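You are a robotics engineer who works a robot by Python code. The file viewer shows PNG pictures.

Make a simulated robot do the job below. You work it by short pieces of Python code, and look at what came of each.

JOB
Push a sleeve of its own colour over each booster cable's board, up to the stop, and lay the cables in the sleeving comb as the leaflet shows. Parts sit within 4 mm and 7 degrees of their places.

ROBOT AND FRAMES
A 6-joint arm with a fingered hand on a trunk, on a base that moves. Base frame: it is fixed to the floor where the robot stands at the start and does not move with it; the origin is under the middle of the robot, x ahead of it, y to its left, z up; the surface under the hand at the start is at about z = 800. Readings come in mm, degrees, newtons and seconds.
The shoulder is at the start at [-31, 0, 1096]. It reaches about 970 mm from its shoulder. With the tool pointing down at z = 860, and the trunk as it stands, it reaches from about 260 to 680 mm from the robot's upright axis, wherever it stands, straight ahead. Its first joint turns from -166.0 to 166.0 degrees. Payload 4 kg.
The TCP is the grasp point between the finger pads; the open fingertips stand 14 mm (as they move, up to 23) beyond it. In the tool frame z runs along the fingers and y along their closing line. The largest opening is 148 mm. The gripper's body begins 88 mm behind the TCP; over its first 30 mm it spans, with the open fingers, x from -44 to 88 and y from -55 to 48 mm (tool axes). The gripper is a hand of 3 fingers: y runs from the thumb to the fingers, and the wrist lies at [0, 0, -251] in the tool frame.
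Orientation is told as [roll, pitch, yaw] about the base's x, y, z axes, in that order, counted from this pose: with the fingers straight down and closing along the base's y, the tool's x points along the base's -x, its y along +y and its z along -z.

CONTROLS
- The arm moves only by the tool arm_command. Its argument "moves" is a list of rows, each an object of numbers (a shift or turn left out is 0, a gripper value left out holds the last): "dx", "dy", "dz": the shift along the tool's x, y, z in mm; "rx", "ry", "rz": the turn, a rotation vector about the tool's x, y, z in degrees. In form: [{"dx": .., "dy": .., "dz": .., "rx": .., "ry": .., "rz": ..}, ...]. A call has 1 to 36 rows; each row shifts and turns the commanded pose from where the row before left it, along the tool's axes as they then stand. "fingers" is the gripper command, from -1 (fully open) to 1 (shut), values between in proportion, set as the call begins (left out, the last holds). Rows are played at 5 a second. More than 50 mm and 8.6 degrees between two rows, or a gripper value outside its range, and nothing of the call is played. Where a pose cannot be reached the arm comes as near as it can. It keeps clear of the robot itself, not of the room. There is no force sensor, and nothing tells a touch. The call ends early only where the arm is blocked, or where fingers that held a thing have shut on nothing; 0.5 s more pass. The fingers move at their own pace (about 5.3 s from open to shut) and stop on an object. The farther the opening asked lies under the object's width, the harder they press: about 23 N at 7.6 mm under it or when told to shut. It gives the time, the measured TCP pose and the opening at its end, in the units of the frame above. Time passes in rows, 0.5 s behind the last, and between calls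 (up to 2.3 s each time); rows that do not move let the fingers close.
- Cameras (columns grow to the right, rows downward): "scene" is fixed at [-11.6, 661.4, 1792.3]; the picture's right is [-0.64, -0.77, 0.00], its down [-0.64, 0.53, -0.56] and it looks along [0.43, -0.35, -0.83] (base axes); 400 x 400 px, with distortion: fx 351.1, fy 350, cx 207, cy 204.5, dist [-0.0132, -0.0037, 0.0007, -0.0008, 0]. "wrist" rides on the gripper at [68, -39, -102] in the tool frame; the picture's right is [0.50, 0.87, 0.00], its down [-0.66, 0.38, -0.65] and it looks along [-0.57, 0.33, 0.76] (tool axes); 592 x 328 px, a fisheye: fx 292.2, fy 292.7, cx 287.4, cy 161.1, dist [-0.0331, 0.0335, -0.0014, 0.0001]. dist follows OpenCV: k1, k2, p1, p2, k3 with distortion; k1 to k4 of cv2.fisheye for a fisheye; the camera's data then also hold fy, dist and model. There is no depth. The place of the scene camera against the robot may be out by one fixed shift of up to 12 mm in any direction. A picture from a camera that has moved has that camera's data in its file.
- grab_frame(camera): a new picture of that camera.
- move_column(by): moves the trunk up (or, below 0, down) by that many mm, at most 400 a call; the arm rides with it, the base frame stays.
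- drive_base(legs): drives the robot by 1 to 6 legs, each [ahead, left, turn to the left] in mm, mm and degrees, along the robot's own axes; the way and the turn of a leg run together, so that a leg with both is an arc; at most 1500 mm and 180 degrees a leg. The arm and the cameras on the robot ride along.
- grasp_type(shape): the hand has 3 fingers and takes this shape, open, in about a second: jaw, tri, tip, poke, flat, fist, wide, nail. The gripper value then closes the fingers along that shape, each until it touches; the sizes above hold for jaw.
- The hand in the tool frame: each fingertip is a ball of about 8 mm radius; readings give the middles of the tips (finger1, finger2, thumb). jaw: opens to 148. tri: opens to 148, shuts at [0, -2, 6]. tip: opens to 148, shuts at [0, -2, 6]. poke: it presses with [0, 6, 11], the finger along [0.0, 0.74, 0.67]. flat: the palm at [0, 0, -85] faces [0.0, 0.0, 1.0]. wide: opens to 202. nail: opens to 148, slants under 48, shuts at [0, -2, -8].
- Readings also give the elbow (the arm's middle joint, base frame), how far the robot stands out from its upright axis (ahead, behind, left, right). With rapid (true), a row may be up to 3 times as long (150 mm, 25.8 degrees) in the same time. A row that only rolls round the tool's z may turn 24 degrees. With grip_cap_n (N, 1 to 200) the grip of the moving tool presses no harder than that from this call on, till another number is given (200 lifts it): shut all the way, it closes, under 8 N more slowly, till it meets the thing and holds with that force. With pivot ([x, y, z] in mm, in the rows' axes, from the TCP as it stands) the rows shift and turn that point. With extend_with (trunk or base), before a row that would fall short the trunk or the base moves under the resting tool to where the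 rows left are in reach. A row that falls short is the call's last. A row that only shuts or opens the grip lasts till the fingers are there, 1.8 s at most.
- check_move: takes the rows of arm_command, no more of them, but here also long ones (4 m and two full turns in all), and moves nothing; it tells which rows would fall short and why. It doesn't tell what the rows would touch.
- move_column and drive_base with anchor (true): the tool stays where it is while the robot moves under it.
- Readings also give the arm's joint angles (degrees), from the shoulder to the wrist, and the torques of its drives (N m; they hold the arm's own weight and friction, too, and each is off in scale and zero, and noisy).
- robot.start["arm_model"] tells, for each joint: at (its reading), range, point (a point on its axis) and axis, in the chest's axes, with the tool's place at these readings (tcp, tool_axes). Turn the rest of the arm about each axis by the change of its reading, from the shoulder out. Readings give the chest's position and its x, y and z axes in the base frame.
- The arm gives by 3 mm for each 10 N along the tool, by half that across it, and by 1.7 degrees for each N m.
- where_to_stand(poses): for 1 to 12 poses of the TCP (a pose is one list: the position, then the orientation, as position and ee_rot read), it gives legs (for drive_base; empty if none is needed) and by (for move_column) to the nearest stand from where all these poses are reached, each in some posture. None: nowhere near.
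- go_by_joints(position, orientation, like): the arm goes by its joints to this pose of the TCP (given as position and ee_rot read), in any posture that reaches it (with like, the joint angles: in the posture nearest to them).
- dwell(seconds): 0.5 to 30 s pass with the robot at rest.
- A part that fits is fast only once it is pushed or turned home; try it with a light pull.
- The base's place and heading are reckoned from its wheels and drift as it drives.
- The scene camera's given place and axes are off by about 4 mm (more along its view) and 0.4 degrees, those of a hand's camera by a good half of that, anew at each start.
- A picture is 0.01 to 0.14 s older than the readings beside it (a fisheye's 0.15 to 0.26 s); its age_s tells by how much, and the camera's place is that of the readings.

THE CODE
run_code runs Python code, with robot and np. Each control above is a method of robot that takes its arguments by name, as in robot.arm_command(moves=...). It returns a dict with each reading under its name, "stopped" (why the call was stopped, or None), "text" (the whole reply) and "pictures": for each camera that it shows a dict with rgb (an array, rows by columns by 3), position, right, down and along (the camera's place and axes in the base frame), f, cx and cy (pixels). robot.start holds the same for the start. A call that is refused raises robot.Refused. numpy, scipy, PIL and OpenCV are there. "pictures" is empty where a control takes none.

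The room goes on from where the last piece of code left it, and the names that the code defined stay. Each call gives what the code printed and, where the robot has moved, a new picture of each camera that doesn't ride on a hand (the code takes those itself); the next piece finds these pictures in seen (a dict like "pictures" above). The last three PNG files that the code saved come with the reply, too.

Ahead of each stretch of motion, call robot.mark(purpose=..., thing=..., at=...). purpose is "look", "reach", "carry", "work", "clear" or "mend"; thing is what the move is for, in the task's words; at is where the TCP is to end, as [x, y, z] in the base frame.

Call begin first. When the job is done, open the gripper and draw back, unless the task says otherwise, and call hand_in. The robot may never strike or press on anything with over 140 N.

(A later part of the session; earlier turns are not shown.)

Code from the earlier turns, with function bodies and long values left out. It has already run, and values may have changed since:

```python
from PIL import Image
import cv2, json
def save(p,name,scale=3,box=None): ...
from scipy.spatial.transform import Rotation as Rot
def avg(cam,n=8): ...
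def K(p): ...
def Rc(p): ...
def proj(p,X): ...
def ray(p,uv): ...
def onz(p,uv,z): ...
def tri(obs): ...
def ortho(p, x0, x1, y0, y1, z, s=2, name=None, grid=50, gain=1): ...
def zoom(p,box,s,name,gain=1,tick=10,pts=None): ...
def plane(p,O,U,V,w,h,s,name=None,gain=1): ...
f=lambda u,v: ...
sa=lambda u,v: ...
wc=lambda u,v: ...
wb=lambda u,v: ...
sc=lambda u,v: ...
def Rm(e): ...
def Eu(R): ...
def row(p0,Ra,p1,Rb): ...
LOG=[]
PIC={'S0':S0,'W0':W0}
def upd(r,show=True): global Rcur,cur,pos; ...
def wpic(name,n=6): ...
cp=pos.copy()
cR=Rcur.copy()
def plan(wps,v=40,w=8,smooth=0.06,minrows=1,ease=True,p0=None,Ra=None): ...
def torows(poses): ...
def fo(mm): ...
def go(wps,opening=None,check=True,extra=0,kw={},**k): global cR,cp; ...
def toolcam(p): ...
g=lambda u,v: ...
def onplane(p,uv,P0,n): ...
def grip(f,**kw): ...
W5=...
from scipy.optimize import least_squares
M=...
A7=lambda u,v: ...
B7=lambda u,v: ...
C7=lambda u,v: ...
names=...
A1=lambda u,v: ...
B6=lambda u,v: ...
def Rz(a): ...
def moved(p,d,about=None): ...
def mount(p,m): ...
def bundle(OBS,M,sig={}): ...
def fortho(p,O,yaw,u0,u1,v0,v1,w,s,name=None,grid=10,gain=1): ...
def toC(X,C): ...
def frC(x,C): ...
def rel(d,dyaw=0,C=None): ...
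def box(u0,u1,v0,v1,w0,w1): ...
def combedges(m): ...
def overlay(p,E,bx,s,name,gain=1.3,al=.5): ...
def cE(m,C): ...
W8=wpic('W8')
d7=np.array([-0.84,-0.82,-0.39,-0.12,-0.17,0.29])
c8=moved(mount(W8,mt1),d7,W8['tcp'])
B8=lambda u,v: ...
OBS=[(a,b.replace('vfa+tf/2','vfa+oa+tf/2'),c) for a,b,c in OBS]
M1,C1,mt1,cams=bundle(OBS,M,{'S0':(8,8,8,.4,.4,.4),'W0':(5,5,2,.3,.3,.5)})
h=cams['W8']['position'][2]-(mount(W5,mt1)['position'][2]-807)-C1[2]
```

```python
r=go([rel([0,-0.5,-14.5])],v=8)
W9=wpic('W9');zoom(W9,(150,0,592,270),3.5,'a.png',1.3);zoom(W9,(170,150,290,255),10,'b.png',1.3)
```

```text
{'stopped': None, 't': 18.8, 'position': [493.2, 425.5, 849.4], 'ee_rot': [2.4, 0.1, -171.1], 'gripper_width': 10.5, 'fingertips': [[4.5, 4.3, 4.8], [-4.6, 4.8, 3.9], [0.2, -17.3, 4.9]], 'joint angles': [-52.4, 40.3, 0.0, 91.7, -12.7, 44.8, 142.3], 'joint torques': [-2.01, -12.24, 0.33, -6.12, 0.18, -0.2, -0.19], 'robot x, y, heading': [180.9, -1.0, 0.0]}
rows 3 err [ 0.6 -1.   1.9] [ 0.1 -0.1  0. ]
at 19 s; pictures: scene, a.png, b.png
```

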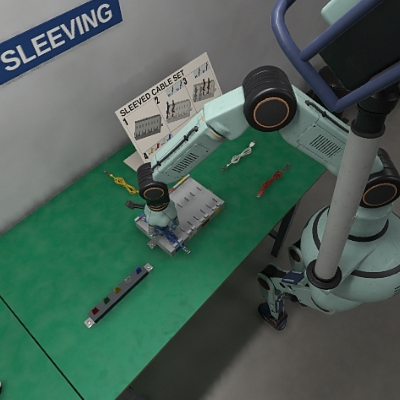

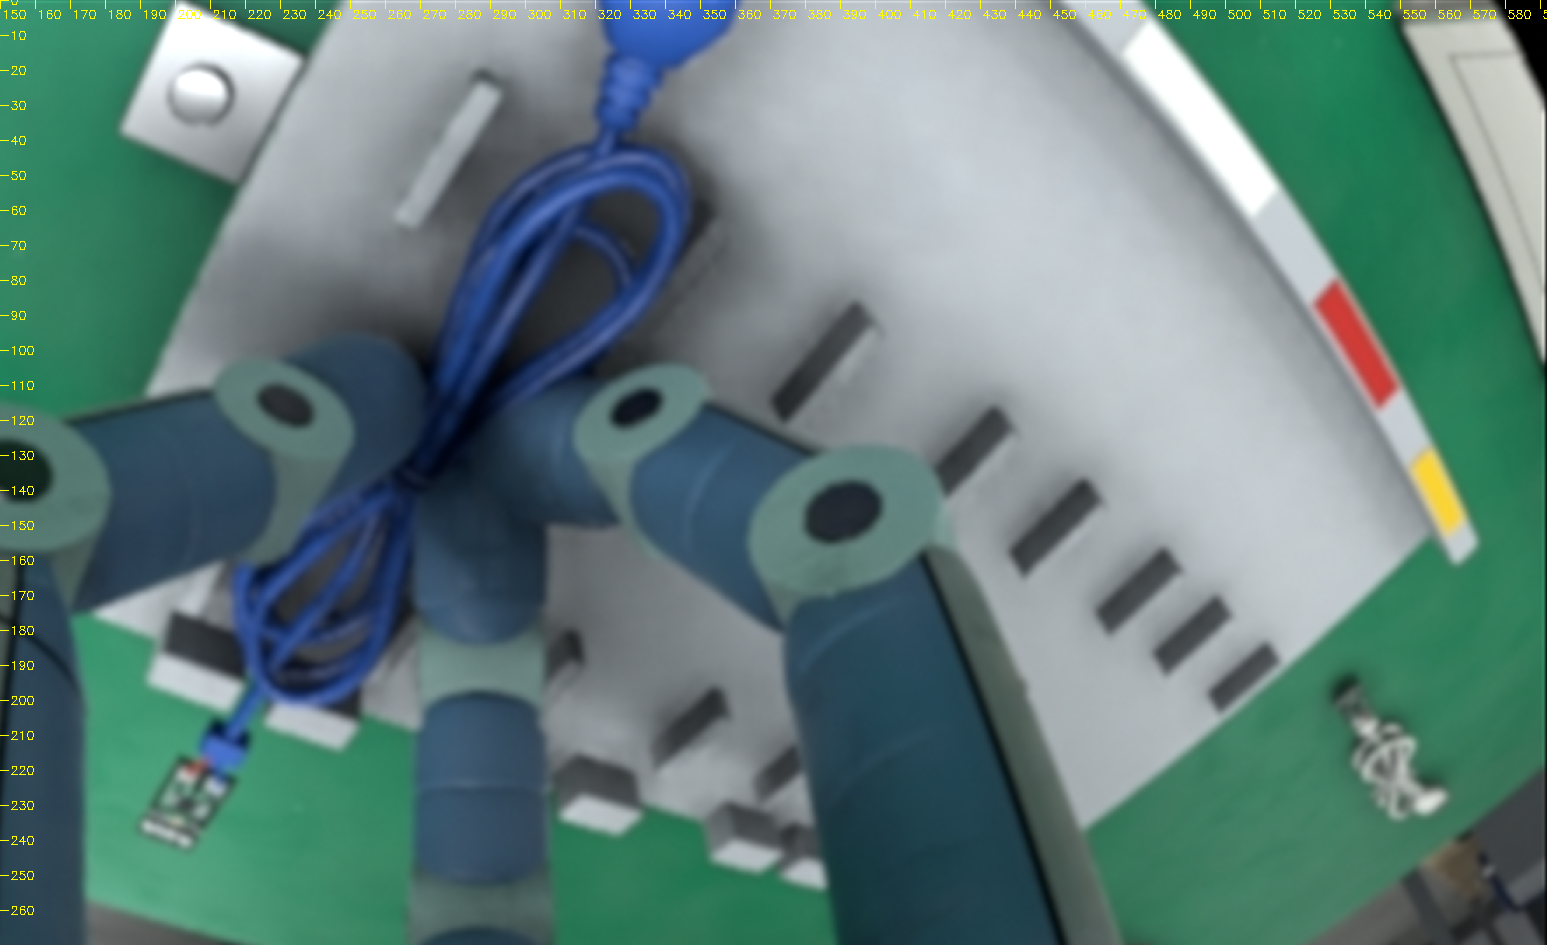

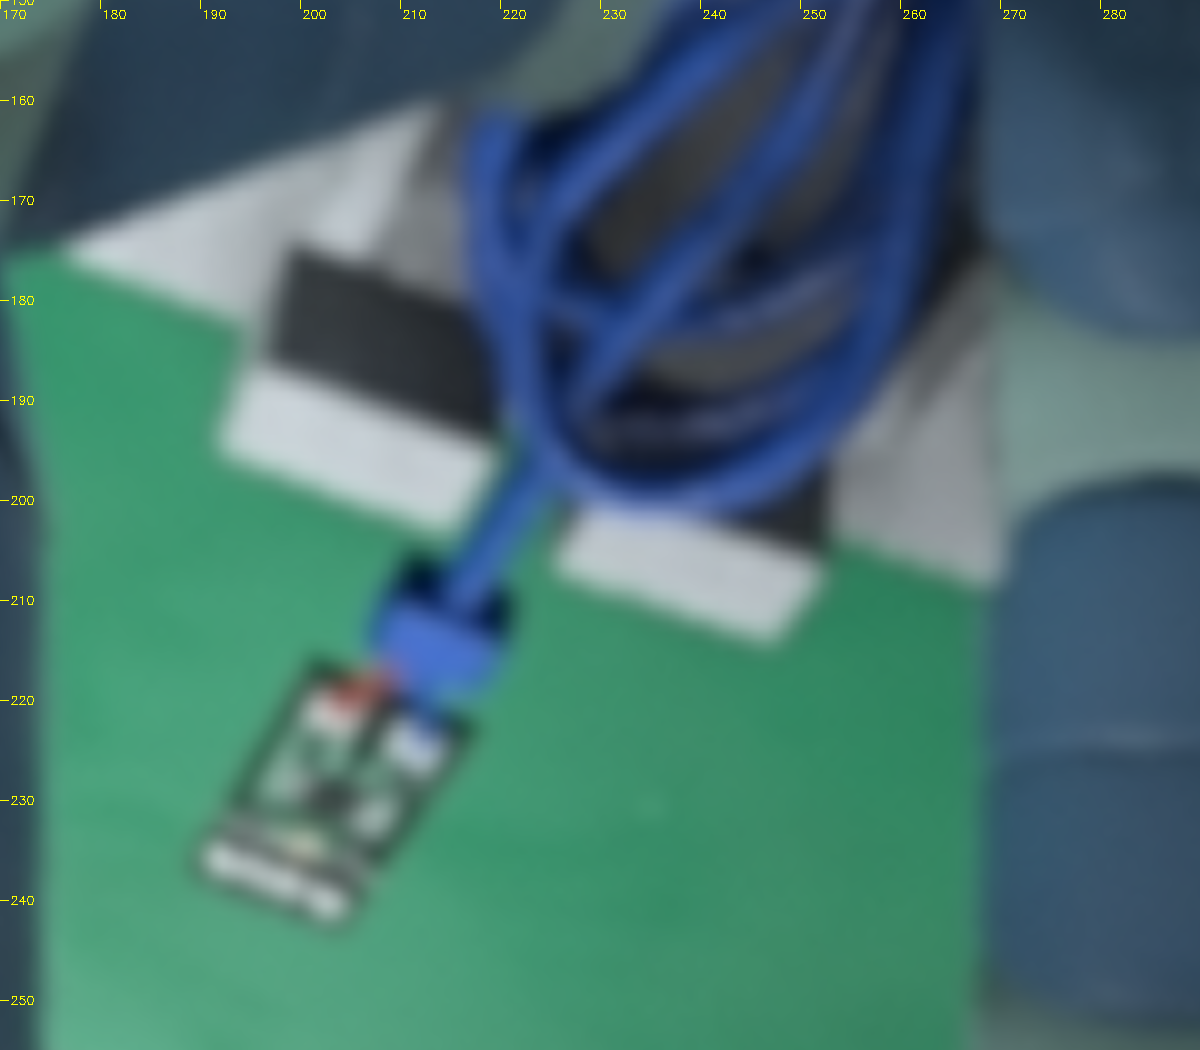

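```python
B9=lambda u,v:(170+u/10,150+v/10)
for ve,cs in [('.5*p+vf+tf+of',[(857,299),(875,320),(785,425),(768,402)]),('.5*p-vf+of',[(995,404),(1017,428)]),('-.5*p+vf+tf+of',[(1084,476),(1104,499),(1023,578),(1007,554)]),('-.5*p-vf+of',[(1164,546),(1183,569),(1110,636),(1094,613)]),('-1.5*p+vf+tf+of',[(1218,594),(1233,615),(1166,677),(1151,655)]),('-1.5*p-vf+of',[(1266,641),(1281,661),(1219,714),(1206,694)])]:
    for (uu,ww),c in zip([('uc1','0'),('uc1','hf'),('uc0','hf'),('uc0','0')],cs): OBS.append(('W9',f'{uu},{ve},{ww}',B8(*c)))
for e,c in [('D,-Wd,hw',(1480,544)),('D-tw,-Wd,hw',(1457,566)),(names['red'],(1356,344)),(names['yel'],(1438,492)),('uc0,1.5*p+vf+tf/2+of,hf',(405,225)),('uc1,1.5*p+vf+tf/2+of,hf',(491,86)),('su,sv,sw',(200,95)),('t,-Wd,0',(1090,826)),('t,-Wd,0',(1400,561)),('t,Wd,0',(146,385)),('t,Wd,0',(330,15))]: OBS.append(('W9',e,B8(*c)))
for e,c in [('ub0,1.5*p+vb,hb',(215,455)),('ub1,1.5*p+vb,hb',(255,362)),('ub1,1.5*p+vb,0',(290,243)),('ub1,1.5*p+g,hb',(503,448)),('ub0,1.5*p+g,hb',(447,535)),('ub0,1.5*p-g,hb',(548,570)),('ub0,1.5*p-vb,hb',(776,650)),('ub1,1.5*p-vb,hb',(833,561)),('0,t,0',(100,278)),('0,t,0',(960,577))]: OBS.append(('W9',e,B9(*c)))
SIG={'S0':(8,8,8,.4,.4,.4),'W0':(5,5,2,.3,.3,.5)}
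M1,C1,mt1,cams=bundle(OBS,M,SIG)
h=cams['W9']['position'][2]-(mount(W5,mt1)['position'][2]-807)-C1[2];print(h,[toC(cams[n]['position'],C1).round(1) for n in('W7','W8','W9')])
fortho(cams['W9'],C1[:3],C1[3],-55,140,55,125,h,7,'a.png',gain=1.5)
```

```text
{'Wd': 125.03, 'D': 163.64, 'tw': 8.03, 'hw': 11.32, 'H': 33.0, 'p': 59.86, 'ub0': -0.08, 'ub1': 8.42, 'g': 3.03, 'vb': 17.84, 'hb': 9.7, 'vf': 15.0, 'of': -0.55, 'tf': 2.51, 'hf': 6.69, 'ua1': 35.62, 'uc0': 87.73, 'uc1': 107.47, 'lab': 18.11, 'm': 0.95, 'su': 78.7, 'sv': 136.35, 'sw': -30.43, 'vfa': 14.77, 'ua0': 17.49, 'oa': 0.01}
C [440.99 335.47 833.18   8.35] mount [-2.71  0.73 -0.1  -0.15  0.19 -0.15]
S0 [-0.86  7.52 -0.77  0.38 -0.23 -0.33] rms 0.17
W0 [ 5.7   0.72 -0.74  0.17  0.14  0.07] rms 0.4
W1 [ 0.31  1.89  0.2   0.04 -0.04  0.18] rms 0.35
W6 [ 0.12 -1.74  0.35 -0.2  -0.41 -0.  ] rms 0.26
W7 [ 0.51 -1.32 -0.39 -0.01 -0.15  0.3 ] rms 0.39
W8 [-1.6   0.47 -0.49 -0.05 -0.16 -0.16] rms 0.58
W9 [-0.19  0.14  1.15 -0.07 -0.32 -0.08] rms 0.34
('W0', '0,Wd,-H') [0.6 1.3]
('W7', 't,Wd,0') [-1.1 -0.3]
('W8', 'uc0,.5*p+vf+tf+of,hf') [-1.3 -0.1]
('W8', 'ub1,1.5*p+vb,0') [-0.1 -2.4]
('W8', 'ub1,.5*p-g,hb') [2.6 1.2]
('W8', 'ub0,.5*p-vb,hb') [-1.4 -0.7]
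('W8', 'ub1,-.5*p+vb,hb') [1.2 1.2]
('W8', 'ub0,-.5*p+g,hb') [-1.5 -0.5]
('W8', 'ub0,-.5*p-g,hb') [-1.  -0.1]
('W8', 't,Wd,0') [1.2 0.3]
10.818329450500528 [array([125.8, 119.1, 161.3]), array([129.8, 126.3, 128.7]), array([129.6, 126.1, 118.5])]
at 19 s; pictures: a.png
```

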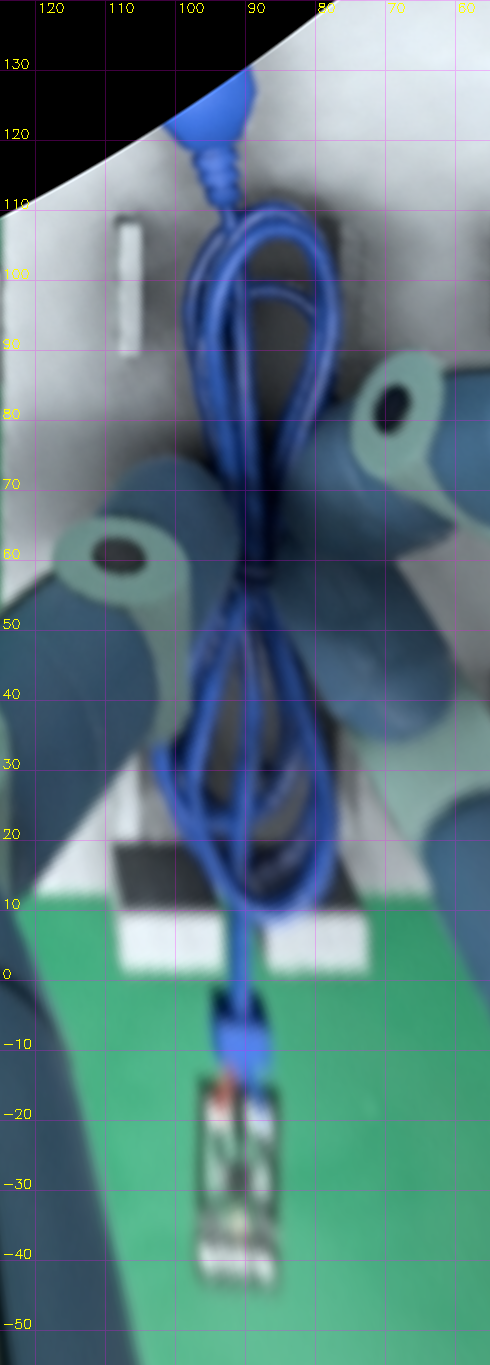

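```python
r=robot.grab_frame(camera='wrist');print({k:v for k,v in r.items() if k!='pictures'});print(r['pictures']['wrist']['position'],W9['position'],r['pictures']['wrist']['age_s'])
W9b=wpic('W9b');print(np.abs(W9b['rgb']-W9['rgb']).mean())
zoom(W9b,(170,150,290,255),10,'b.png',1.3)
print(LOG[-1]['text'])
```

```text
{'stopped': None, 'text': 'taken', 'taken': ''}
[554.1 480.  950.2] [554.1 480.  950.2] 0.199
0.43757468
t: 18.8
position: [493.2, 425.5, 849.4]
ee_rot: [2.4, 0.1, -171.1]
gripper_width: 10.5
shape: jaw
fingertips: [[4.5, 4.3, 4.8], [-4.6, 4.8, 3.9], [0.2, -17.3, 4.9]]
joint angles: [-52.4, 40.3, 0.0, 91.7, -12.7, 44.8, 142.3]
joint torques: [-2.01, -12.24, 0.33, -6.12, 0.18, -0.2, -0.19]
elbow: [354.0, 212.5, 1327.7]
joints allow a turn about the tool's z of: [30.0, -310.0]
trunk travel left (down, up): [-248.0, 69.0]
robot x, y, heading: [180.9, -1.0, 0.0]
stands out: [400.0, 294.0, 504.0, 260.0]
chest position: [116.9, -2.3, 1099.6]
chest axes: [[0.9878, -0.0025, -0.1555], [0.0026, 1.0, 0.0002], [0.1555, -0.0006, 0.9878]]
at 19 s; pictures: b.png
```

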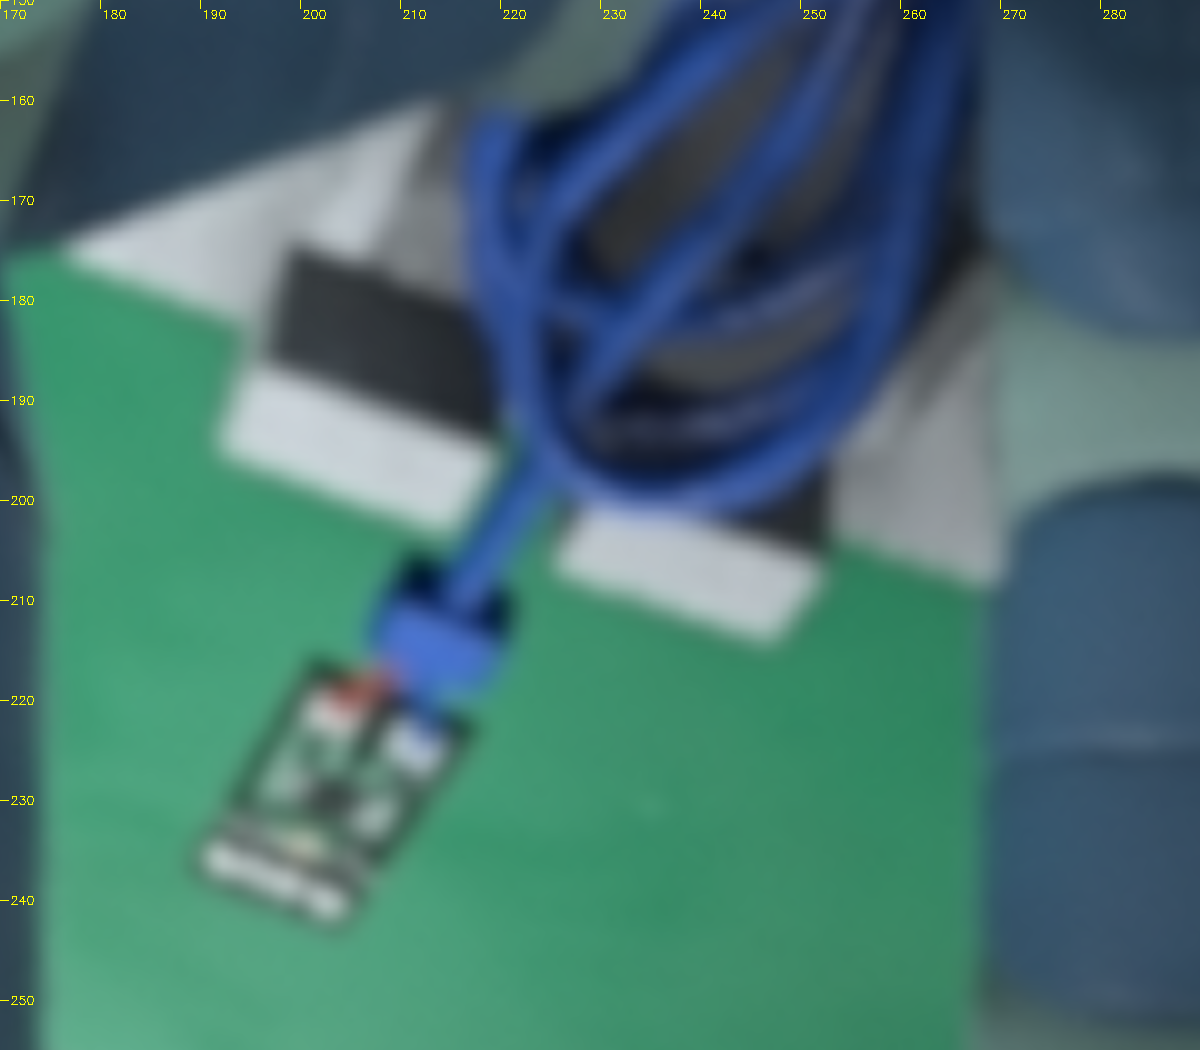

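```python
upd(robot.dwell(seconds=0.5))
W9c=wpic('W9c');print(np.abs(W9c['rgb']-W9['rgb']).mean())
zoom(W9c,(170,150,290,255),10,'b.png',1.3)
```

```text
{'stopped': None, 't': 19.3, 'position': [493.2, 425.5, 849.4], 'ee_rot': [2.3, 0.2, -171.1], 'gripper_width': 10.5, 'fingertips': [[4.5, 4.3, 4.8], [-4.6, 4.8, 3.9], [0.2, -17.3, 4.9]], 'joint angles': [-52.3, 40.3, 0.0, 91.8, -12.7, 44.7, 142.3], 'joint torques': [-2.44, -12.72, 0.56, -5.87, 0.09, -0.19, -0.12], 'robot x, y, heading': [180.9, -1.0, 0.0]}
4.850637
at 19 s; pictures: scene, b.png
```

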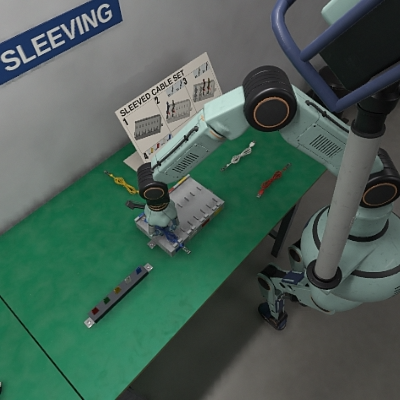

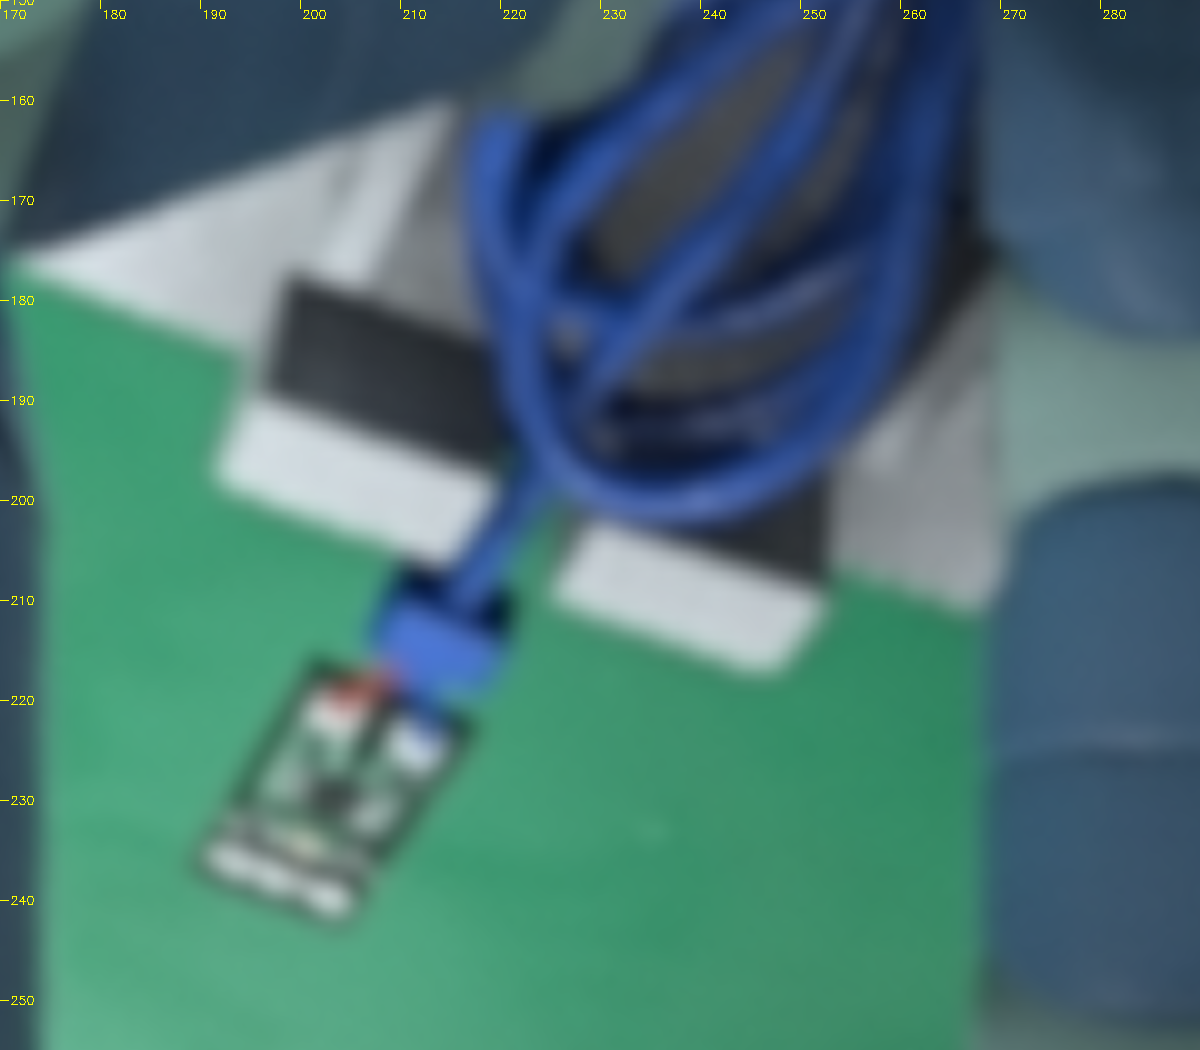

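```python
PLACE={'blue':(cp.copy(),cR.copy())}
robot.mark(purpose='clear',thing='blue booster cable',at=[493,426,915])
grip(fo(23))
r=go([rel([0,0,65])],opening=56,v=25,extra=2)
W10=wpic('W10');save(W10,'w.png',2.5)
```

```text
{'stopped': None, 't': 20.6, 'position': [492.8, 425.0, 849.5], 'ee_rot': [2.4, 0.2, -171.2], 'gripper_width': 24.6, 'fingertips': [[15.7, 9.4, 5.3], [-16.5, 9.6, 5.8], [0.4, -18.6, 4.9]], 'joint angles': [-52.4, 40.2, 0.0, 91.9, -12.8, 44.7, 142.4], 'joint torques': [-2.43, -12.15, 0.5, -6.18, 0.04, -0.77, -0.16], 'robot x, y, heading': [180.9, -1.0, 0.0]}
{'stopped': None, 't': 22.0, 'position': [495.0, 426.0, 913.5], 'ee_rot': [2.5, 0.1, -171.0], 'gripper_width': 56.1, 'fingertips': [[31.1, 17.2, 5.9], [-30.7, 18.3, 5.9], [-0.4, -36.6, 5.2]], 'joint angles': [-53.2, 34.3, 0.0, 90.8, -11.5, 51.8, 141.2], 'joint torques': [-2.83, -12.86, 0.56, -7.77, 0.16, 0.02, -0.14], 'robot x, y, heading': [181.0, -1.0, 0.0]}
rows 6 err [ 2.4 -0.5  1. ] [ 0.  -0.1  0.1]
at 22 s; pictures: scene, w.png
```

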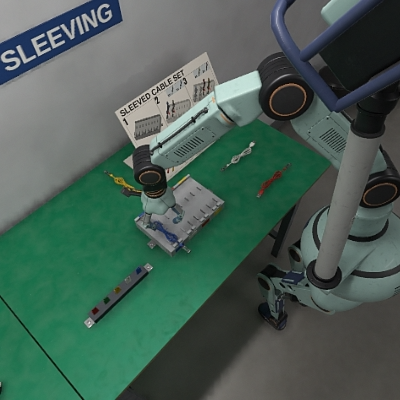

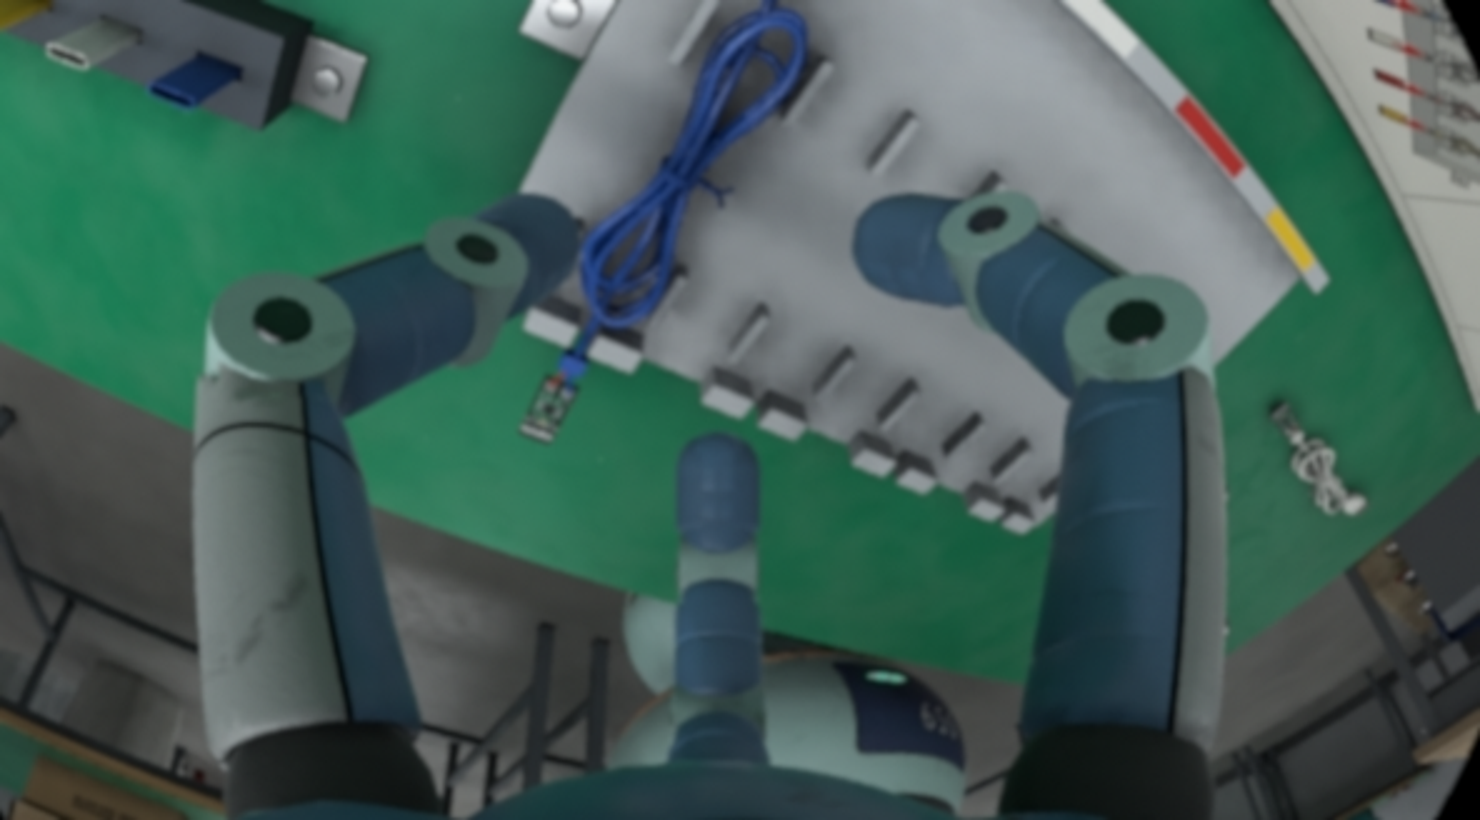

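```python
from scipy.ndimage import map_coordinates
def combboxes(m):
    B=[(0,m['D'],-m['Wd'],m['Wd'],-m['H'],0),(m['D']-m['tw'],m['D'],-m['Wd'],m['Wd'],0,m['hw'])]
    for k in range(4):
        c=(k-1.5)*m['p']
        for s in(-1,1):
            B.append((0,m['ub1'],*sorted([c+s*m['g'],c+s*m['vb']]),0,m['hb']))
            B.append((m['uc0'],m['uc1'],*sorted([c+m['of']+s*m['vf'],c+m['of']+s*(m['vf']+m['tf'])]),0,m['hf']))
            B.append((m['ua1']-19.7,m['ua1'],*sorted([c+s*m['vfa'],c+s*(m['vfa']+m['tf'])]),0,m['hf']))
    return np.array(B)
def local(p,C):
    q=dict(p);Rk=Rz(C[3]);q['position']=Rk.T@(p['position']-C[:3])
    for k in('right','down','along'):q[k]=Rk.T@p[k]
    if 'tcp' in p:q['tcp']=Rk.T@(p['tcp']-C[:3]);q['R']=Rk.T@p['R']
    return q
def rays(p,uv):
    n=cv2.fisheye.undistortPoints(np.asarray(uv,float).reshape(-1,1,2),K(p),np.asarray(p['dist'],float)).reshape(-1,2)
    v=np.c_[n,np.ones(len(n))]@Rc(p);return v/np.linalg.norm(v,axis=1,keepdims=True)
def cast(o,D,B):
    lo=B[:,0::2];hi=B[:,1::2];inv=1/np.where(np.abs(D)<1e-9,1e-9,D)
    t0=(lo[None]-o)*inv[:,None];t1=(hi[None]-o)*inv[:,None];tn=np.minimum(t0,t1);tf=np.maximum(t0,t1)
    a=tn.max(2);t=np.where((a<tf.min(2))&(a>0),a,np.inf);j=t.argmin(1);i=np.arange(len(D))
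    return t[i,j],np.where(np.isinf(t[i,j]),-1,tn[i,j].argmax(1))
def movedT(p,d):
    q=moved(p,d,p['tcp']);q['tcp']=p['tcp']+d[:3];q['R']=Rot.from_rotvec(np.radians(d[3:6])).as_matrix()@p['R'];return q
def fingermask(p):
    T=toolcam(p);m=np.zeros(p['rgb'].shape[:2],np.uint8)
    for tip,a in zip(p['tips'],(30,150,270)):
        e=np.array([np.cos(np.radians(a)),np.sin(np.radians(a)),0]);r=np.dot(tip,e);z=np.array([0,0,1.])
        ch=[e*r+6*z,e*(0.78*r+16.5)-13.5*z,e*(0.42*r+45)-42*z,e*37-92*z]
        for A_,B_ in zip(ch[:-1],ch[1:]):
            for X in np.linspace(A_,B_,12):
                uv=proj(T,X);cv2.circle(m,(int(uv[0]),int(uv[1])),int(292*np.arcsin(min(.9,12.5/np.linalg.norm(X-T['position']))))+2,1,-1)
    return m
def edgefit(p,B,shade={2:1,0:.4,1:.45,-1:.1},ch=0,rng=(7,4,2.5,2),sig=(4,4,3,.4,.4,.5),excl=None,name=None,d0=None,verbose=True,thr=6):
    """p: camera in the model's frame"""
    I=p['rgb'][...,ch] if np.isscalar(ch) else p['rgb']@np.asarray(ch,float);fm=fingermask(p);d=np.zeros(6) if d0 is None else np.array(d0,float)
    X=[];Tn=[]
    for b in B:
        for a,c in box(*b):
            a=np.array(a,float);c=np.array(c,float);L=np.linalg.norm(c-a)
            if L<6:continue
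            n=max(1,int(L/4))
            for t in (np.arange(n)+.5)/n:X.append(a+t*(c-a));Tn.append((c-a)/L)
    X=np.array(X);Tn=np.array(Tn)
    for rg in rng:
        q=movedT(p,d);o=q['position'];D=X-o;L=np.linalg.norm(D,axis=1);D/=L[:,None]
        uv=proj(q,X);tt=proj(q,X+Tn*.5)-uv;tt/=np.linalg.norm(tt,axis=1,keepdims=True);nn=np.c_[-tt[:,1],tt[:,0]]
        ok=(uv[:,0]>4)&(uv[:,0]<585)&(uv[:,1]>4)&(uv[:,1]<300)&(D@q['along']>.4)&(cast(o,D,B)[0]>L-.3)
        if excl is not None: ok&=cast(o,D,np.array(excl,float))[0]>L+3
        ix=np.where(ok)[0];ix=ix[fm[uv[ix,1].astype(int),uv[ix,0].astype(int)]==0]
        sh=lambda k:np.array([shade[f] for f in cast(o,rays(q,uv[ix]+k*nn[ix]),B)[1]])
        pol=sh(.7)-sh(-.7);keep=(np.abs(pol)>.3)&(np.abs(sh(2.5)-sh(.7))<.1)&(np.abs(sh(-2.5)-sh(-.7))<.1);ix=ix[keep];pol=np.sign(pol[keep])
        s=np.arange(-rg-1,rg+1.01,.25);Pn=uv[ix,None]+s[None,:,None]*nn[ix,None]
        pr=map_coordinates(I,[Pn[...,1],Pn[...,0]],order=3,mode='nearest');G=(pr[:,8:]-pr[:,:-8])/2*pol[:,None];s=s[4:-4]
        j=G.argmax(1);gm=G.max(1);keep=(j>0)&(j<len(s)-1)&(gm>thr);ix=ix[keep];tg=uv[ix]+s[j[keep],None]*nn[ix]
        fn=lambda d:np.r_[((proj(movedT(p,d),X[ix])-tg)*nn[ix]).sum(1)/.4,d/np.array(sig)]
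        so=least_squares(fn,d,loss='cauchy',f_scale=1.5 if rg<5 else 4);d=so.x;e=so.fun[:-6]*.4
    q=movedT(p,d)
    if verbose:print('edgefit n',len(ix),'mad',np.median(np.abs(e)).round(2),'d',d.round(2),'tcp',q['tcp'].round(1),'rot',Eu(q['R']).round(2))
    if name:
        im=overlay(q,[e_ for b in B for e_ in box(*b)],(0,0,592,328),2.6,None,1.2)
        for t_,e_ in zip(tg,e):cv2.circle(im,tuple(int(round(x*2.6)) for x in t_),2,(255,255,0) if abs(e_)<.7 else (255,0,0),-1)
        Image.fromarray(im).save(name)
    return q
CB=combboxes(M1);LV={'yellow':-1.5*M1['p'],'red':-.5*M1['p'],'white':.5*M1['p'],'blue':1.5*M1['p']}
def cabbox(v,w=0):return [(10,155,v-13,v+13,w+1,w+14),(-45,10,v-6,v+6,w+4,w+10)]
q10=edgefit(local(mount(W10,mt1),C1),CB,excl=cabbox(LV['blue']),name='a.png')
q9=edgefit(local(mount(W9c,mt1),C1),CB,excl=cabbox(LV['blue']))
ortho(q10,-55,140,55,125,7,7,'b.png',10,1.4)
robot.mark(purpose='reach',thing='white booster cable',at=[582,7,815])
upd(robot.drive_base(legs=[[-41,255,0]],anchor=True));print(cur['text'])
```

```text
edgefit n 259 mad 0.24 d [-0.91 -0.59 -0.04  0.21 -0.44 -0.14] tcp [65.7 81.1 80.3] rot [   2.29    0.54 -179.49]
edgefit n 267 mad 0.25 d [ 0.06  0.53 -0.42  0.06 -0.43 -0.06] tcp [64.8 82.  15.8] rot [   2.24    0.63 -179.51]
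{'stopped': None, 't': 28.0, 'position': [492.5, 428.4, 913.0], 'ee_rot': [2.5, 0.1, -171.5], 'gripper_width': 56.2, 'fingertips': [[31.1, 17.2, 5.9], [-30.7, 18.3, 5.9], [-0.4, -36.6, 5.2]], 'joint angles': [-26.5, 16.5, 0.0, 119.3, -10.6, 37.2, 115.7], 'joint torques': [-0.95, -10.28, 0.24, -6.13, 0.12, -0.23, -0.17], 'robot x, y, heading': [141.0, 260.4, -0.6]}
t: 28.0
position: [492.5, 428.4, 913.0]
ee_rot: [2.5, 0.1, -171.5]
gripper_width: 56.2
shape: jaw
fingertips: [[31.1, 17.2, 5.9], [-30.7, 18.3, 5.9], [-0.4, -36.6, 5.2]]
joint angles: [-26.5, 16.5, 0.0, 119.3, -10.6, 37.2, 115.7]
joint torques: [-0.95, -10.28, 0.24, -6.13, 0.12, -0.23, -0.17]
elbow: [287.3, 320.6, 1418.8]
trunk travel left (down, up): [-248.0, 69.0]
robot x, y, heading: [141.0, 260.4, -0.6]
stands out: [440.0, 294.0, 341.0, 260.0]
chest position: [77.4, 259.9, 1100.8]
chest axes: [[0.9878, -0.0089, -0.1557], [0.009, 1.0, 0.0002], [0.1557, -0.0016, 0.9878]]
at 28 s; pictures: scene, a.png, b.png
```

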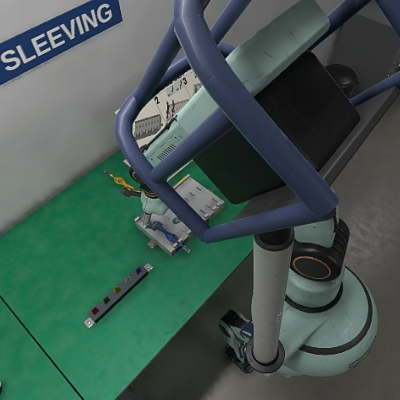

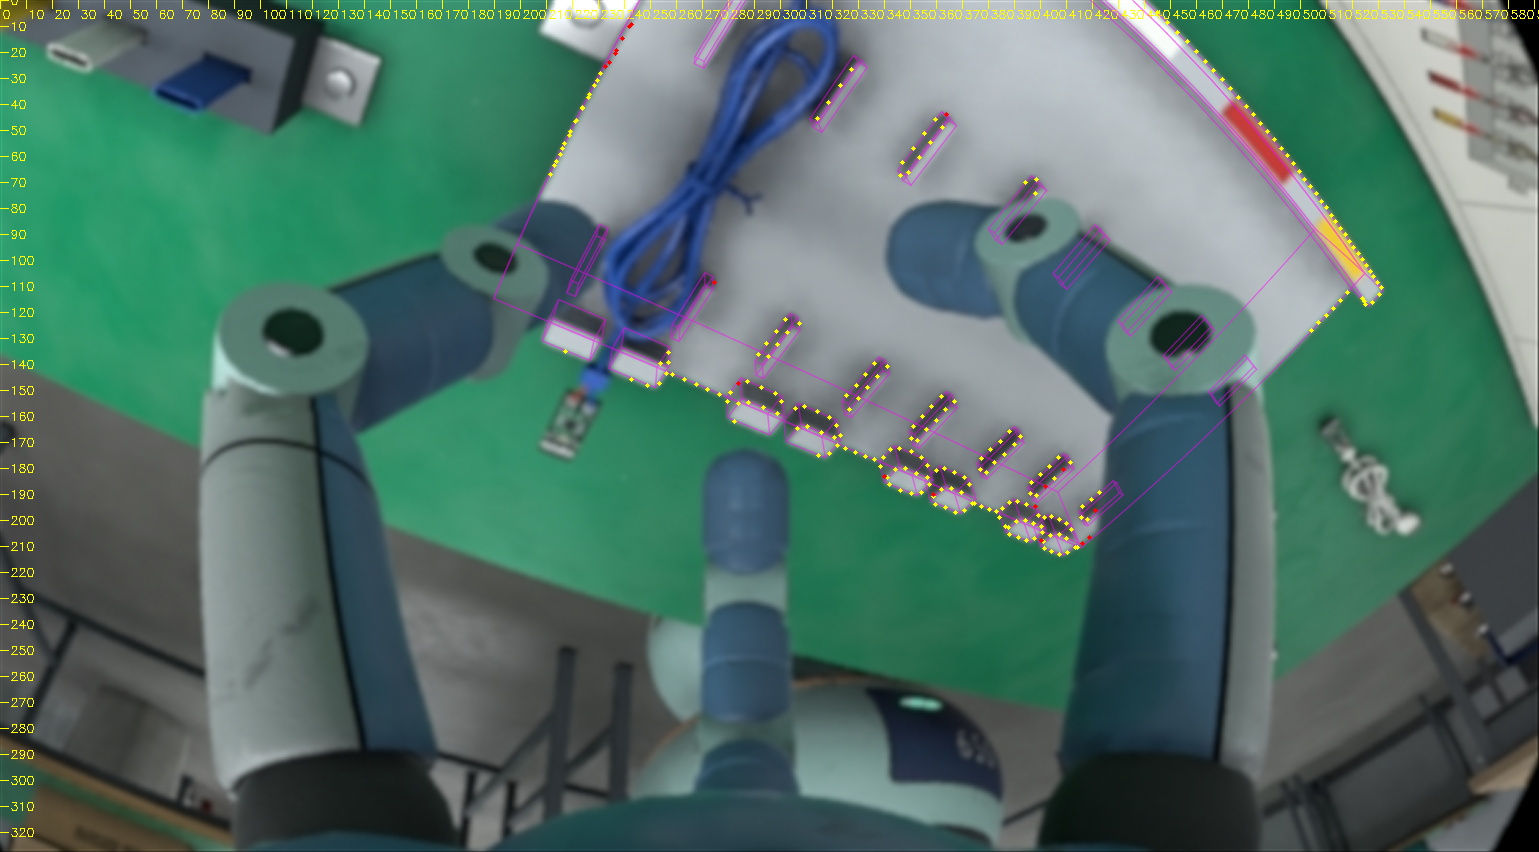

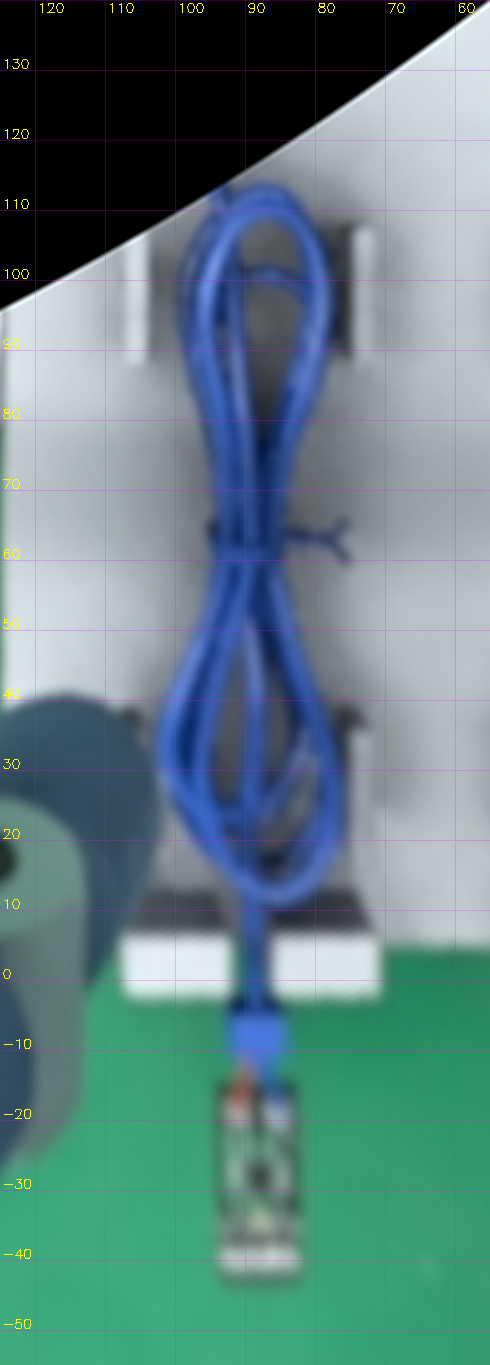

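```python
cp=pos.copy();cR=Rcur.copy()
W11=wpic('W11');q11=edgefit(local(mount(W11,mt1),C1),CB,excl=cabbox(LV['blue']),name='a.png',rng=(12,8,4,2.5,2),sig=(8,8,3,.4,.4,1))
def newC(q,p_,R_):
    yaw=Rot.from_matrix(R_@q['R'].T).as_rotvec(degrees=True)[2];return np.r_[p_-Rz(yaw)@q['tcp'],yaw]
C2=newC(q11,pos,Rcur);print(C1,C2)
wt=frC(toC([589,7,807],C1),C2);print(wt)
if np.linalg.norm(C2[:3]-C1[:3])<15:
    r=go([([wt[0]-6,wt[1]+5,865],[0,0,92.6+C2[3]-C1[3]])],v=45,extra=2)
    W12=wpic('W12');save(W12,'w.png',2.5)
    fortho(mount(W12,mt1),[wt[0],wt[1],807],92.6,-100,120,-30,30,0,6,'b.png')
```

```text
edgefit n 251 mad 0.25 d [ 0.89 -1.05 -0.7   0.31 -0.47  0.13] tcp [65.4 83.4 79.1] rot [   2.19    0.57 -179.73]
[440.98696665 335.47017589 833.17983296   8.35311425] [439.75030569 336.50259295 833.88419491   8.22410934]
[587.02339401   7.69998964 807.70436196]
{'stopped': None, 't': 31.5, 'position': [582.2, 12.9, 865.7], 'ee_rot': [0.2, 0.1, 92.5], 'gripper_width': 56.2, 'fingertips': [[31.1, 17.2, 5.9], [-30.7, 18.3, 5.9], [-0.4, -36.6, 5.2]], 'joint angles': [27.2, 33.9, 0.0, 96.7, 5.8, 41.7, 145.8], 'joint torques': [1.29, -13.06, 0.22, -7.17, 0.12, -0.09, -0.1], 'robot x, y, heading': [140.9, 260.5, -0.6]}
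rows 16 err [1.2 0.2 0.7] [-0.1  0.2  0. ]
at 32 s; pictures: scene, a.png, w.png, b.png
```

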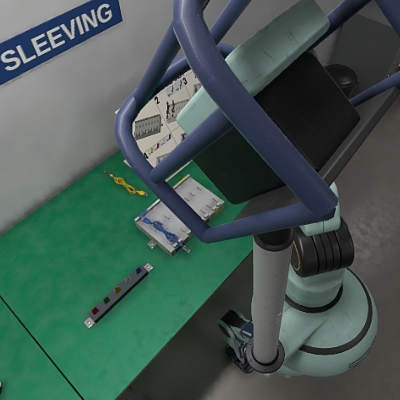

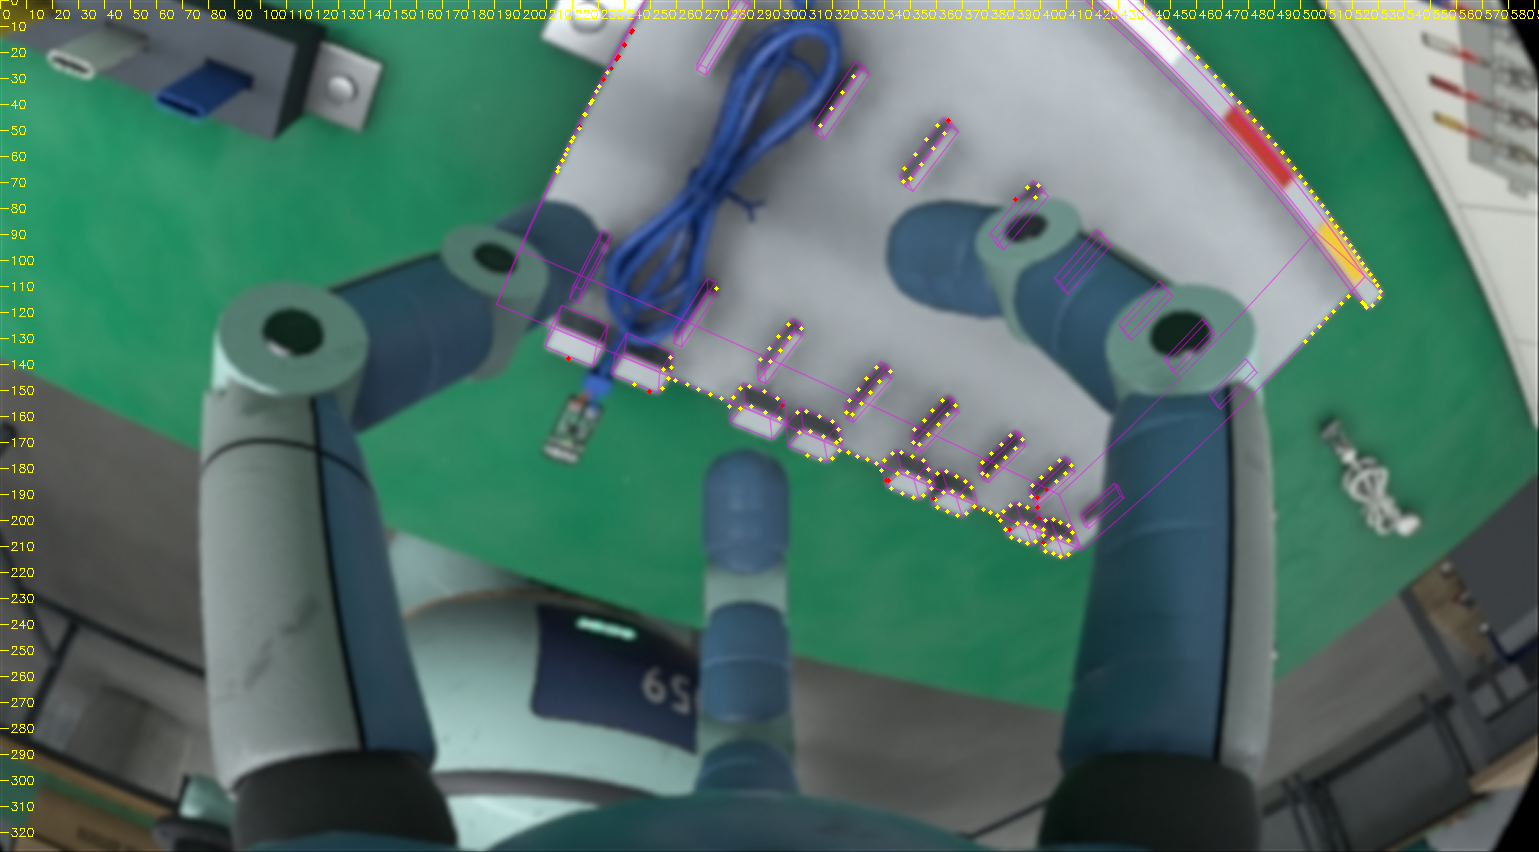

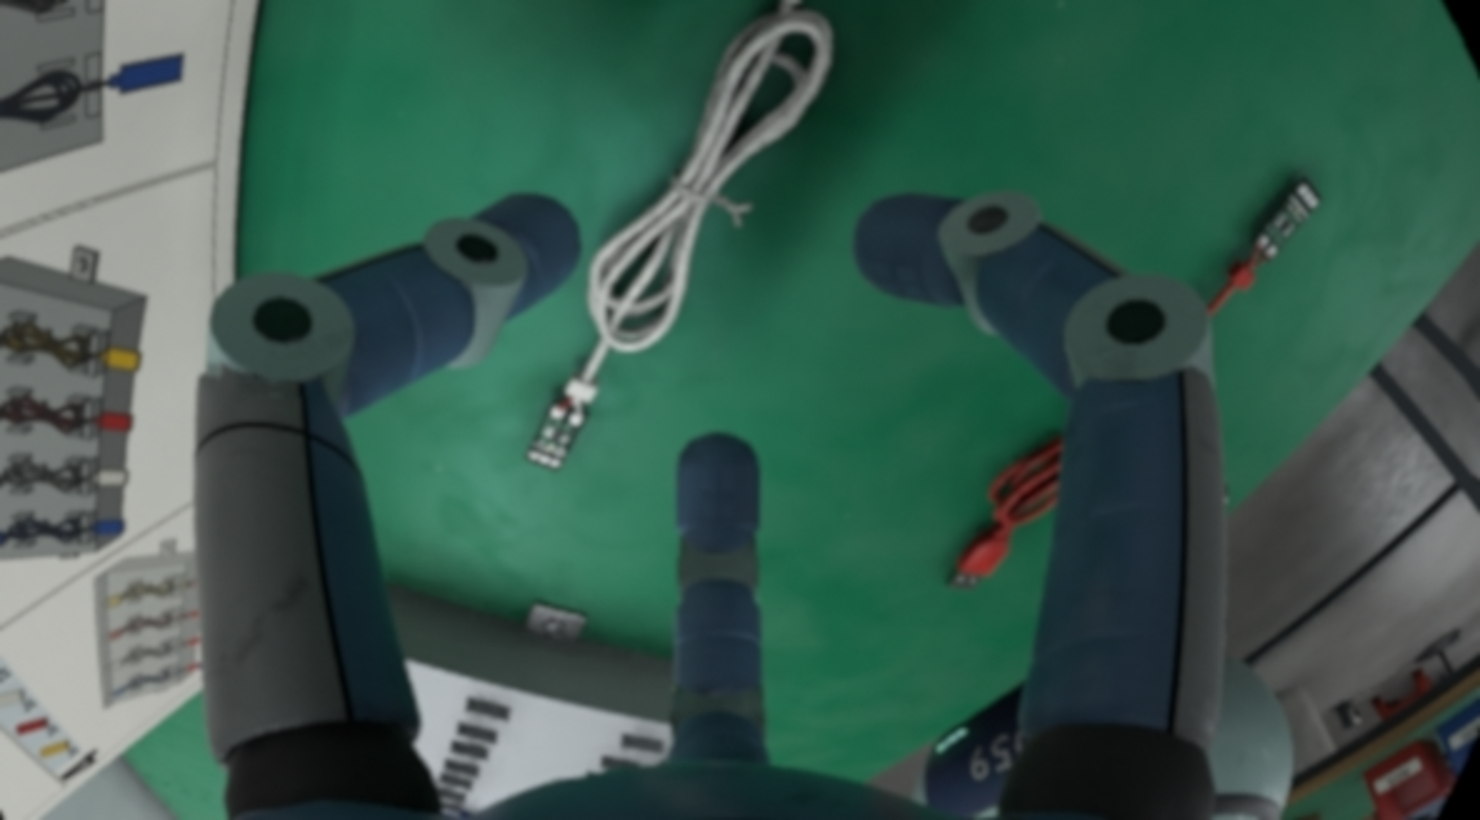

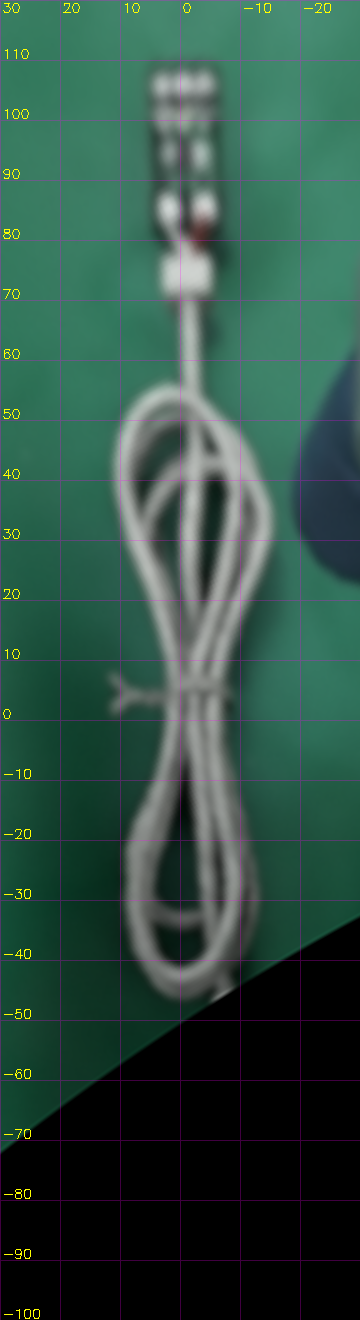

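```python
def pick(col,O,yaw0,s,v,dyaw,z=815.0):
    t=np.r_[O[:2],0]+Rz(yaw0)@np.array([s-.5,v+6.5,0]);t[:2]-=0.6*(pos-cp)[:2];t[2]=z
    robot.mark(purpose='reach',thing=col+' booster cable',at=[float(x) for x in t])
    r=go([(t,[0,0,yaw0+dyaw])],v=20)
    if r is None or r['stopped']:return None
    r=grip(1);wpic('G'+col);return r
def overlane(col,via):
    t=frC([62.3,LV[col]-7.5,31],C2)
    robot.mark(purpose='carry',thing=col+' booster cable',at=[float(t[0]),float(t[1]),849.])
    return go([(cp+[0,0,55],cR)]+via+[(t+[0,0,30],[0,0,C2[3]+180]),(t,[0,0,C2[3]+180])],v=40,extra=2)
r=pick('white',wt,92.6,4,-3,1.3)
save(PIC['Gwhite'],'g.png',2)
if r and 7<r['gripper_width']<15:
    r=overlane('white',[([550,170,900],[0,0,140])])
    W13=wpic('W13');q13=edgefit(local(mount(W13,mt1),C2),CB,excl=cabbox(LV['blue'])+cabbox(LV['white'],15),name='a.png')
    hh=lambda q,col:q['position'][2]-(mount(PIC['G'+col],mt1)['position'][2]-807.5)
    print(hh(q13,'white'));ortho(q13,-55,140,LV['white']-35,LV['white']+35,hh(q13,'white'),7,'b.png',10,1.2)
```

```text
{'stopped': None, 't': 32.6, 'position': [583.0, 11.0, 815.7], 'ee_rot': [0.3, 0.1, 94.0], 'gripper_width': 56.2, 'fingertips': [[31.1, 17.2, 5.9], [-30.7, 18.3, 5.9], [-0.4, -36.6, 5.2]], 'joint angles': [27.0, 39.5, 0.0, 95.9, 6.4, 37.0, 143.7], 'joint torques': [1.38, -13.77, 0.21, -5.83, 0.18, -0.22, -0.1], 'robot x, y, heading': [140.9, 260.5, -0.6]}
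rows 4 err [0.3 0.1 0.7] [-0.1  0.3  0.1]
{'stopped': None, 't': 35.6, 'position': [585.0, 11.3, 814.5], 'ee_rot': [0.2, 0.1, 94.0], 'gripper_width': 9.0, 'fingertips': [[3.8, 2.1, 6.5], [-4.9, 3.9, 5.3], [-1.1, -18.2, 6.3]], 'joint angles': [26.9, 39.5, 0.0, 95.9, 6.4, 36.8, 143.8], 'joint torques': [2.06, -13.37, 0.49, -5.85, 0.21, -0.09, -0.17], 'robot x, y, heading': [141.0, 260.5, -0.6]}
{'stopped': None, 't': 39.3, 'position': [497.8, 368.4, 863.5], 'ee_rot': [0.1, 0.1, -171.8], 'gripper_width': 9.0, 'fingertips': [[4.2, 3.3, 6.1], [-4.9, 3.9, 5.3], [-1.1, -18.2, 6.3]], 'joint angles': [-16.4, 20.2, 0.0, 124.0, -5.7, 27.2, 102.6], 'joint torques': [-0.28, -10.53, 0.28, -4.99, 0.25, -0.2, -0.16], 'robot x, y, heading': [140.9, 260.5, -0.6]}
rows 18 err [-0.4  0.8 -1.4] [-0.1 -0.1 -0. ]
edgefit n 190 mad 0.25 d [-0.67 -0.09  1.44  0.36 -0.47  0.15] tcp [61.3 23.2 31.1] rot [  -0.26    0.57 -179.88]
24.422450163439663
at 39 s; pictures: scene, g.png, a.png, b.png
```

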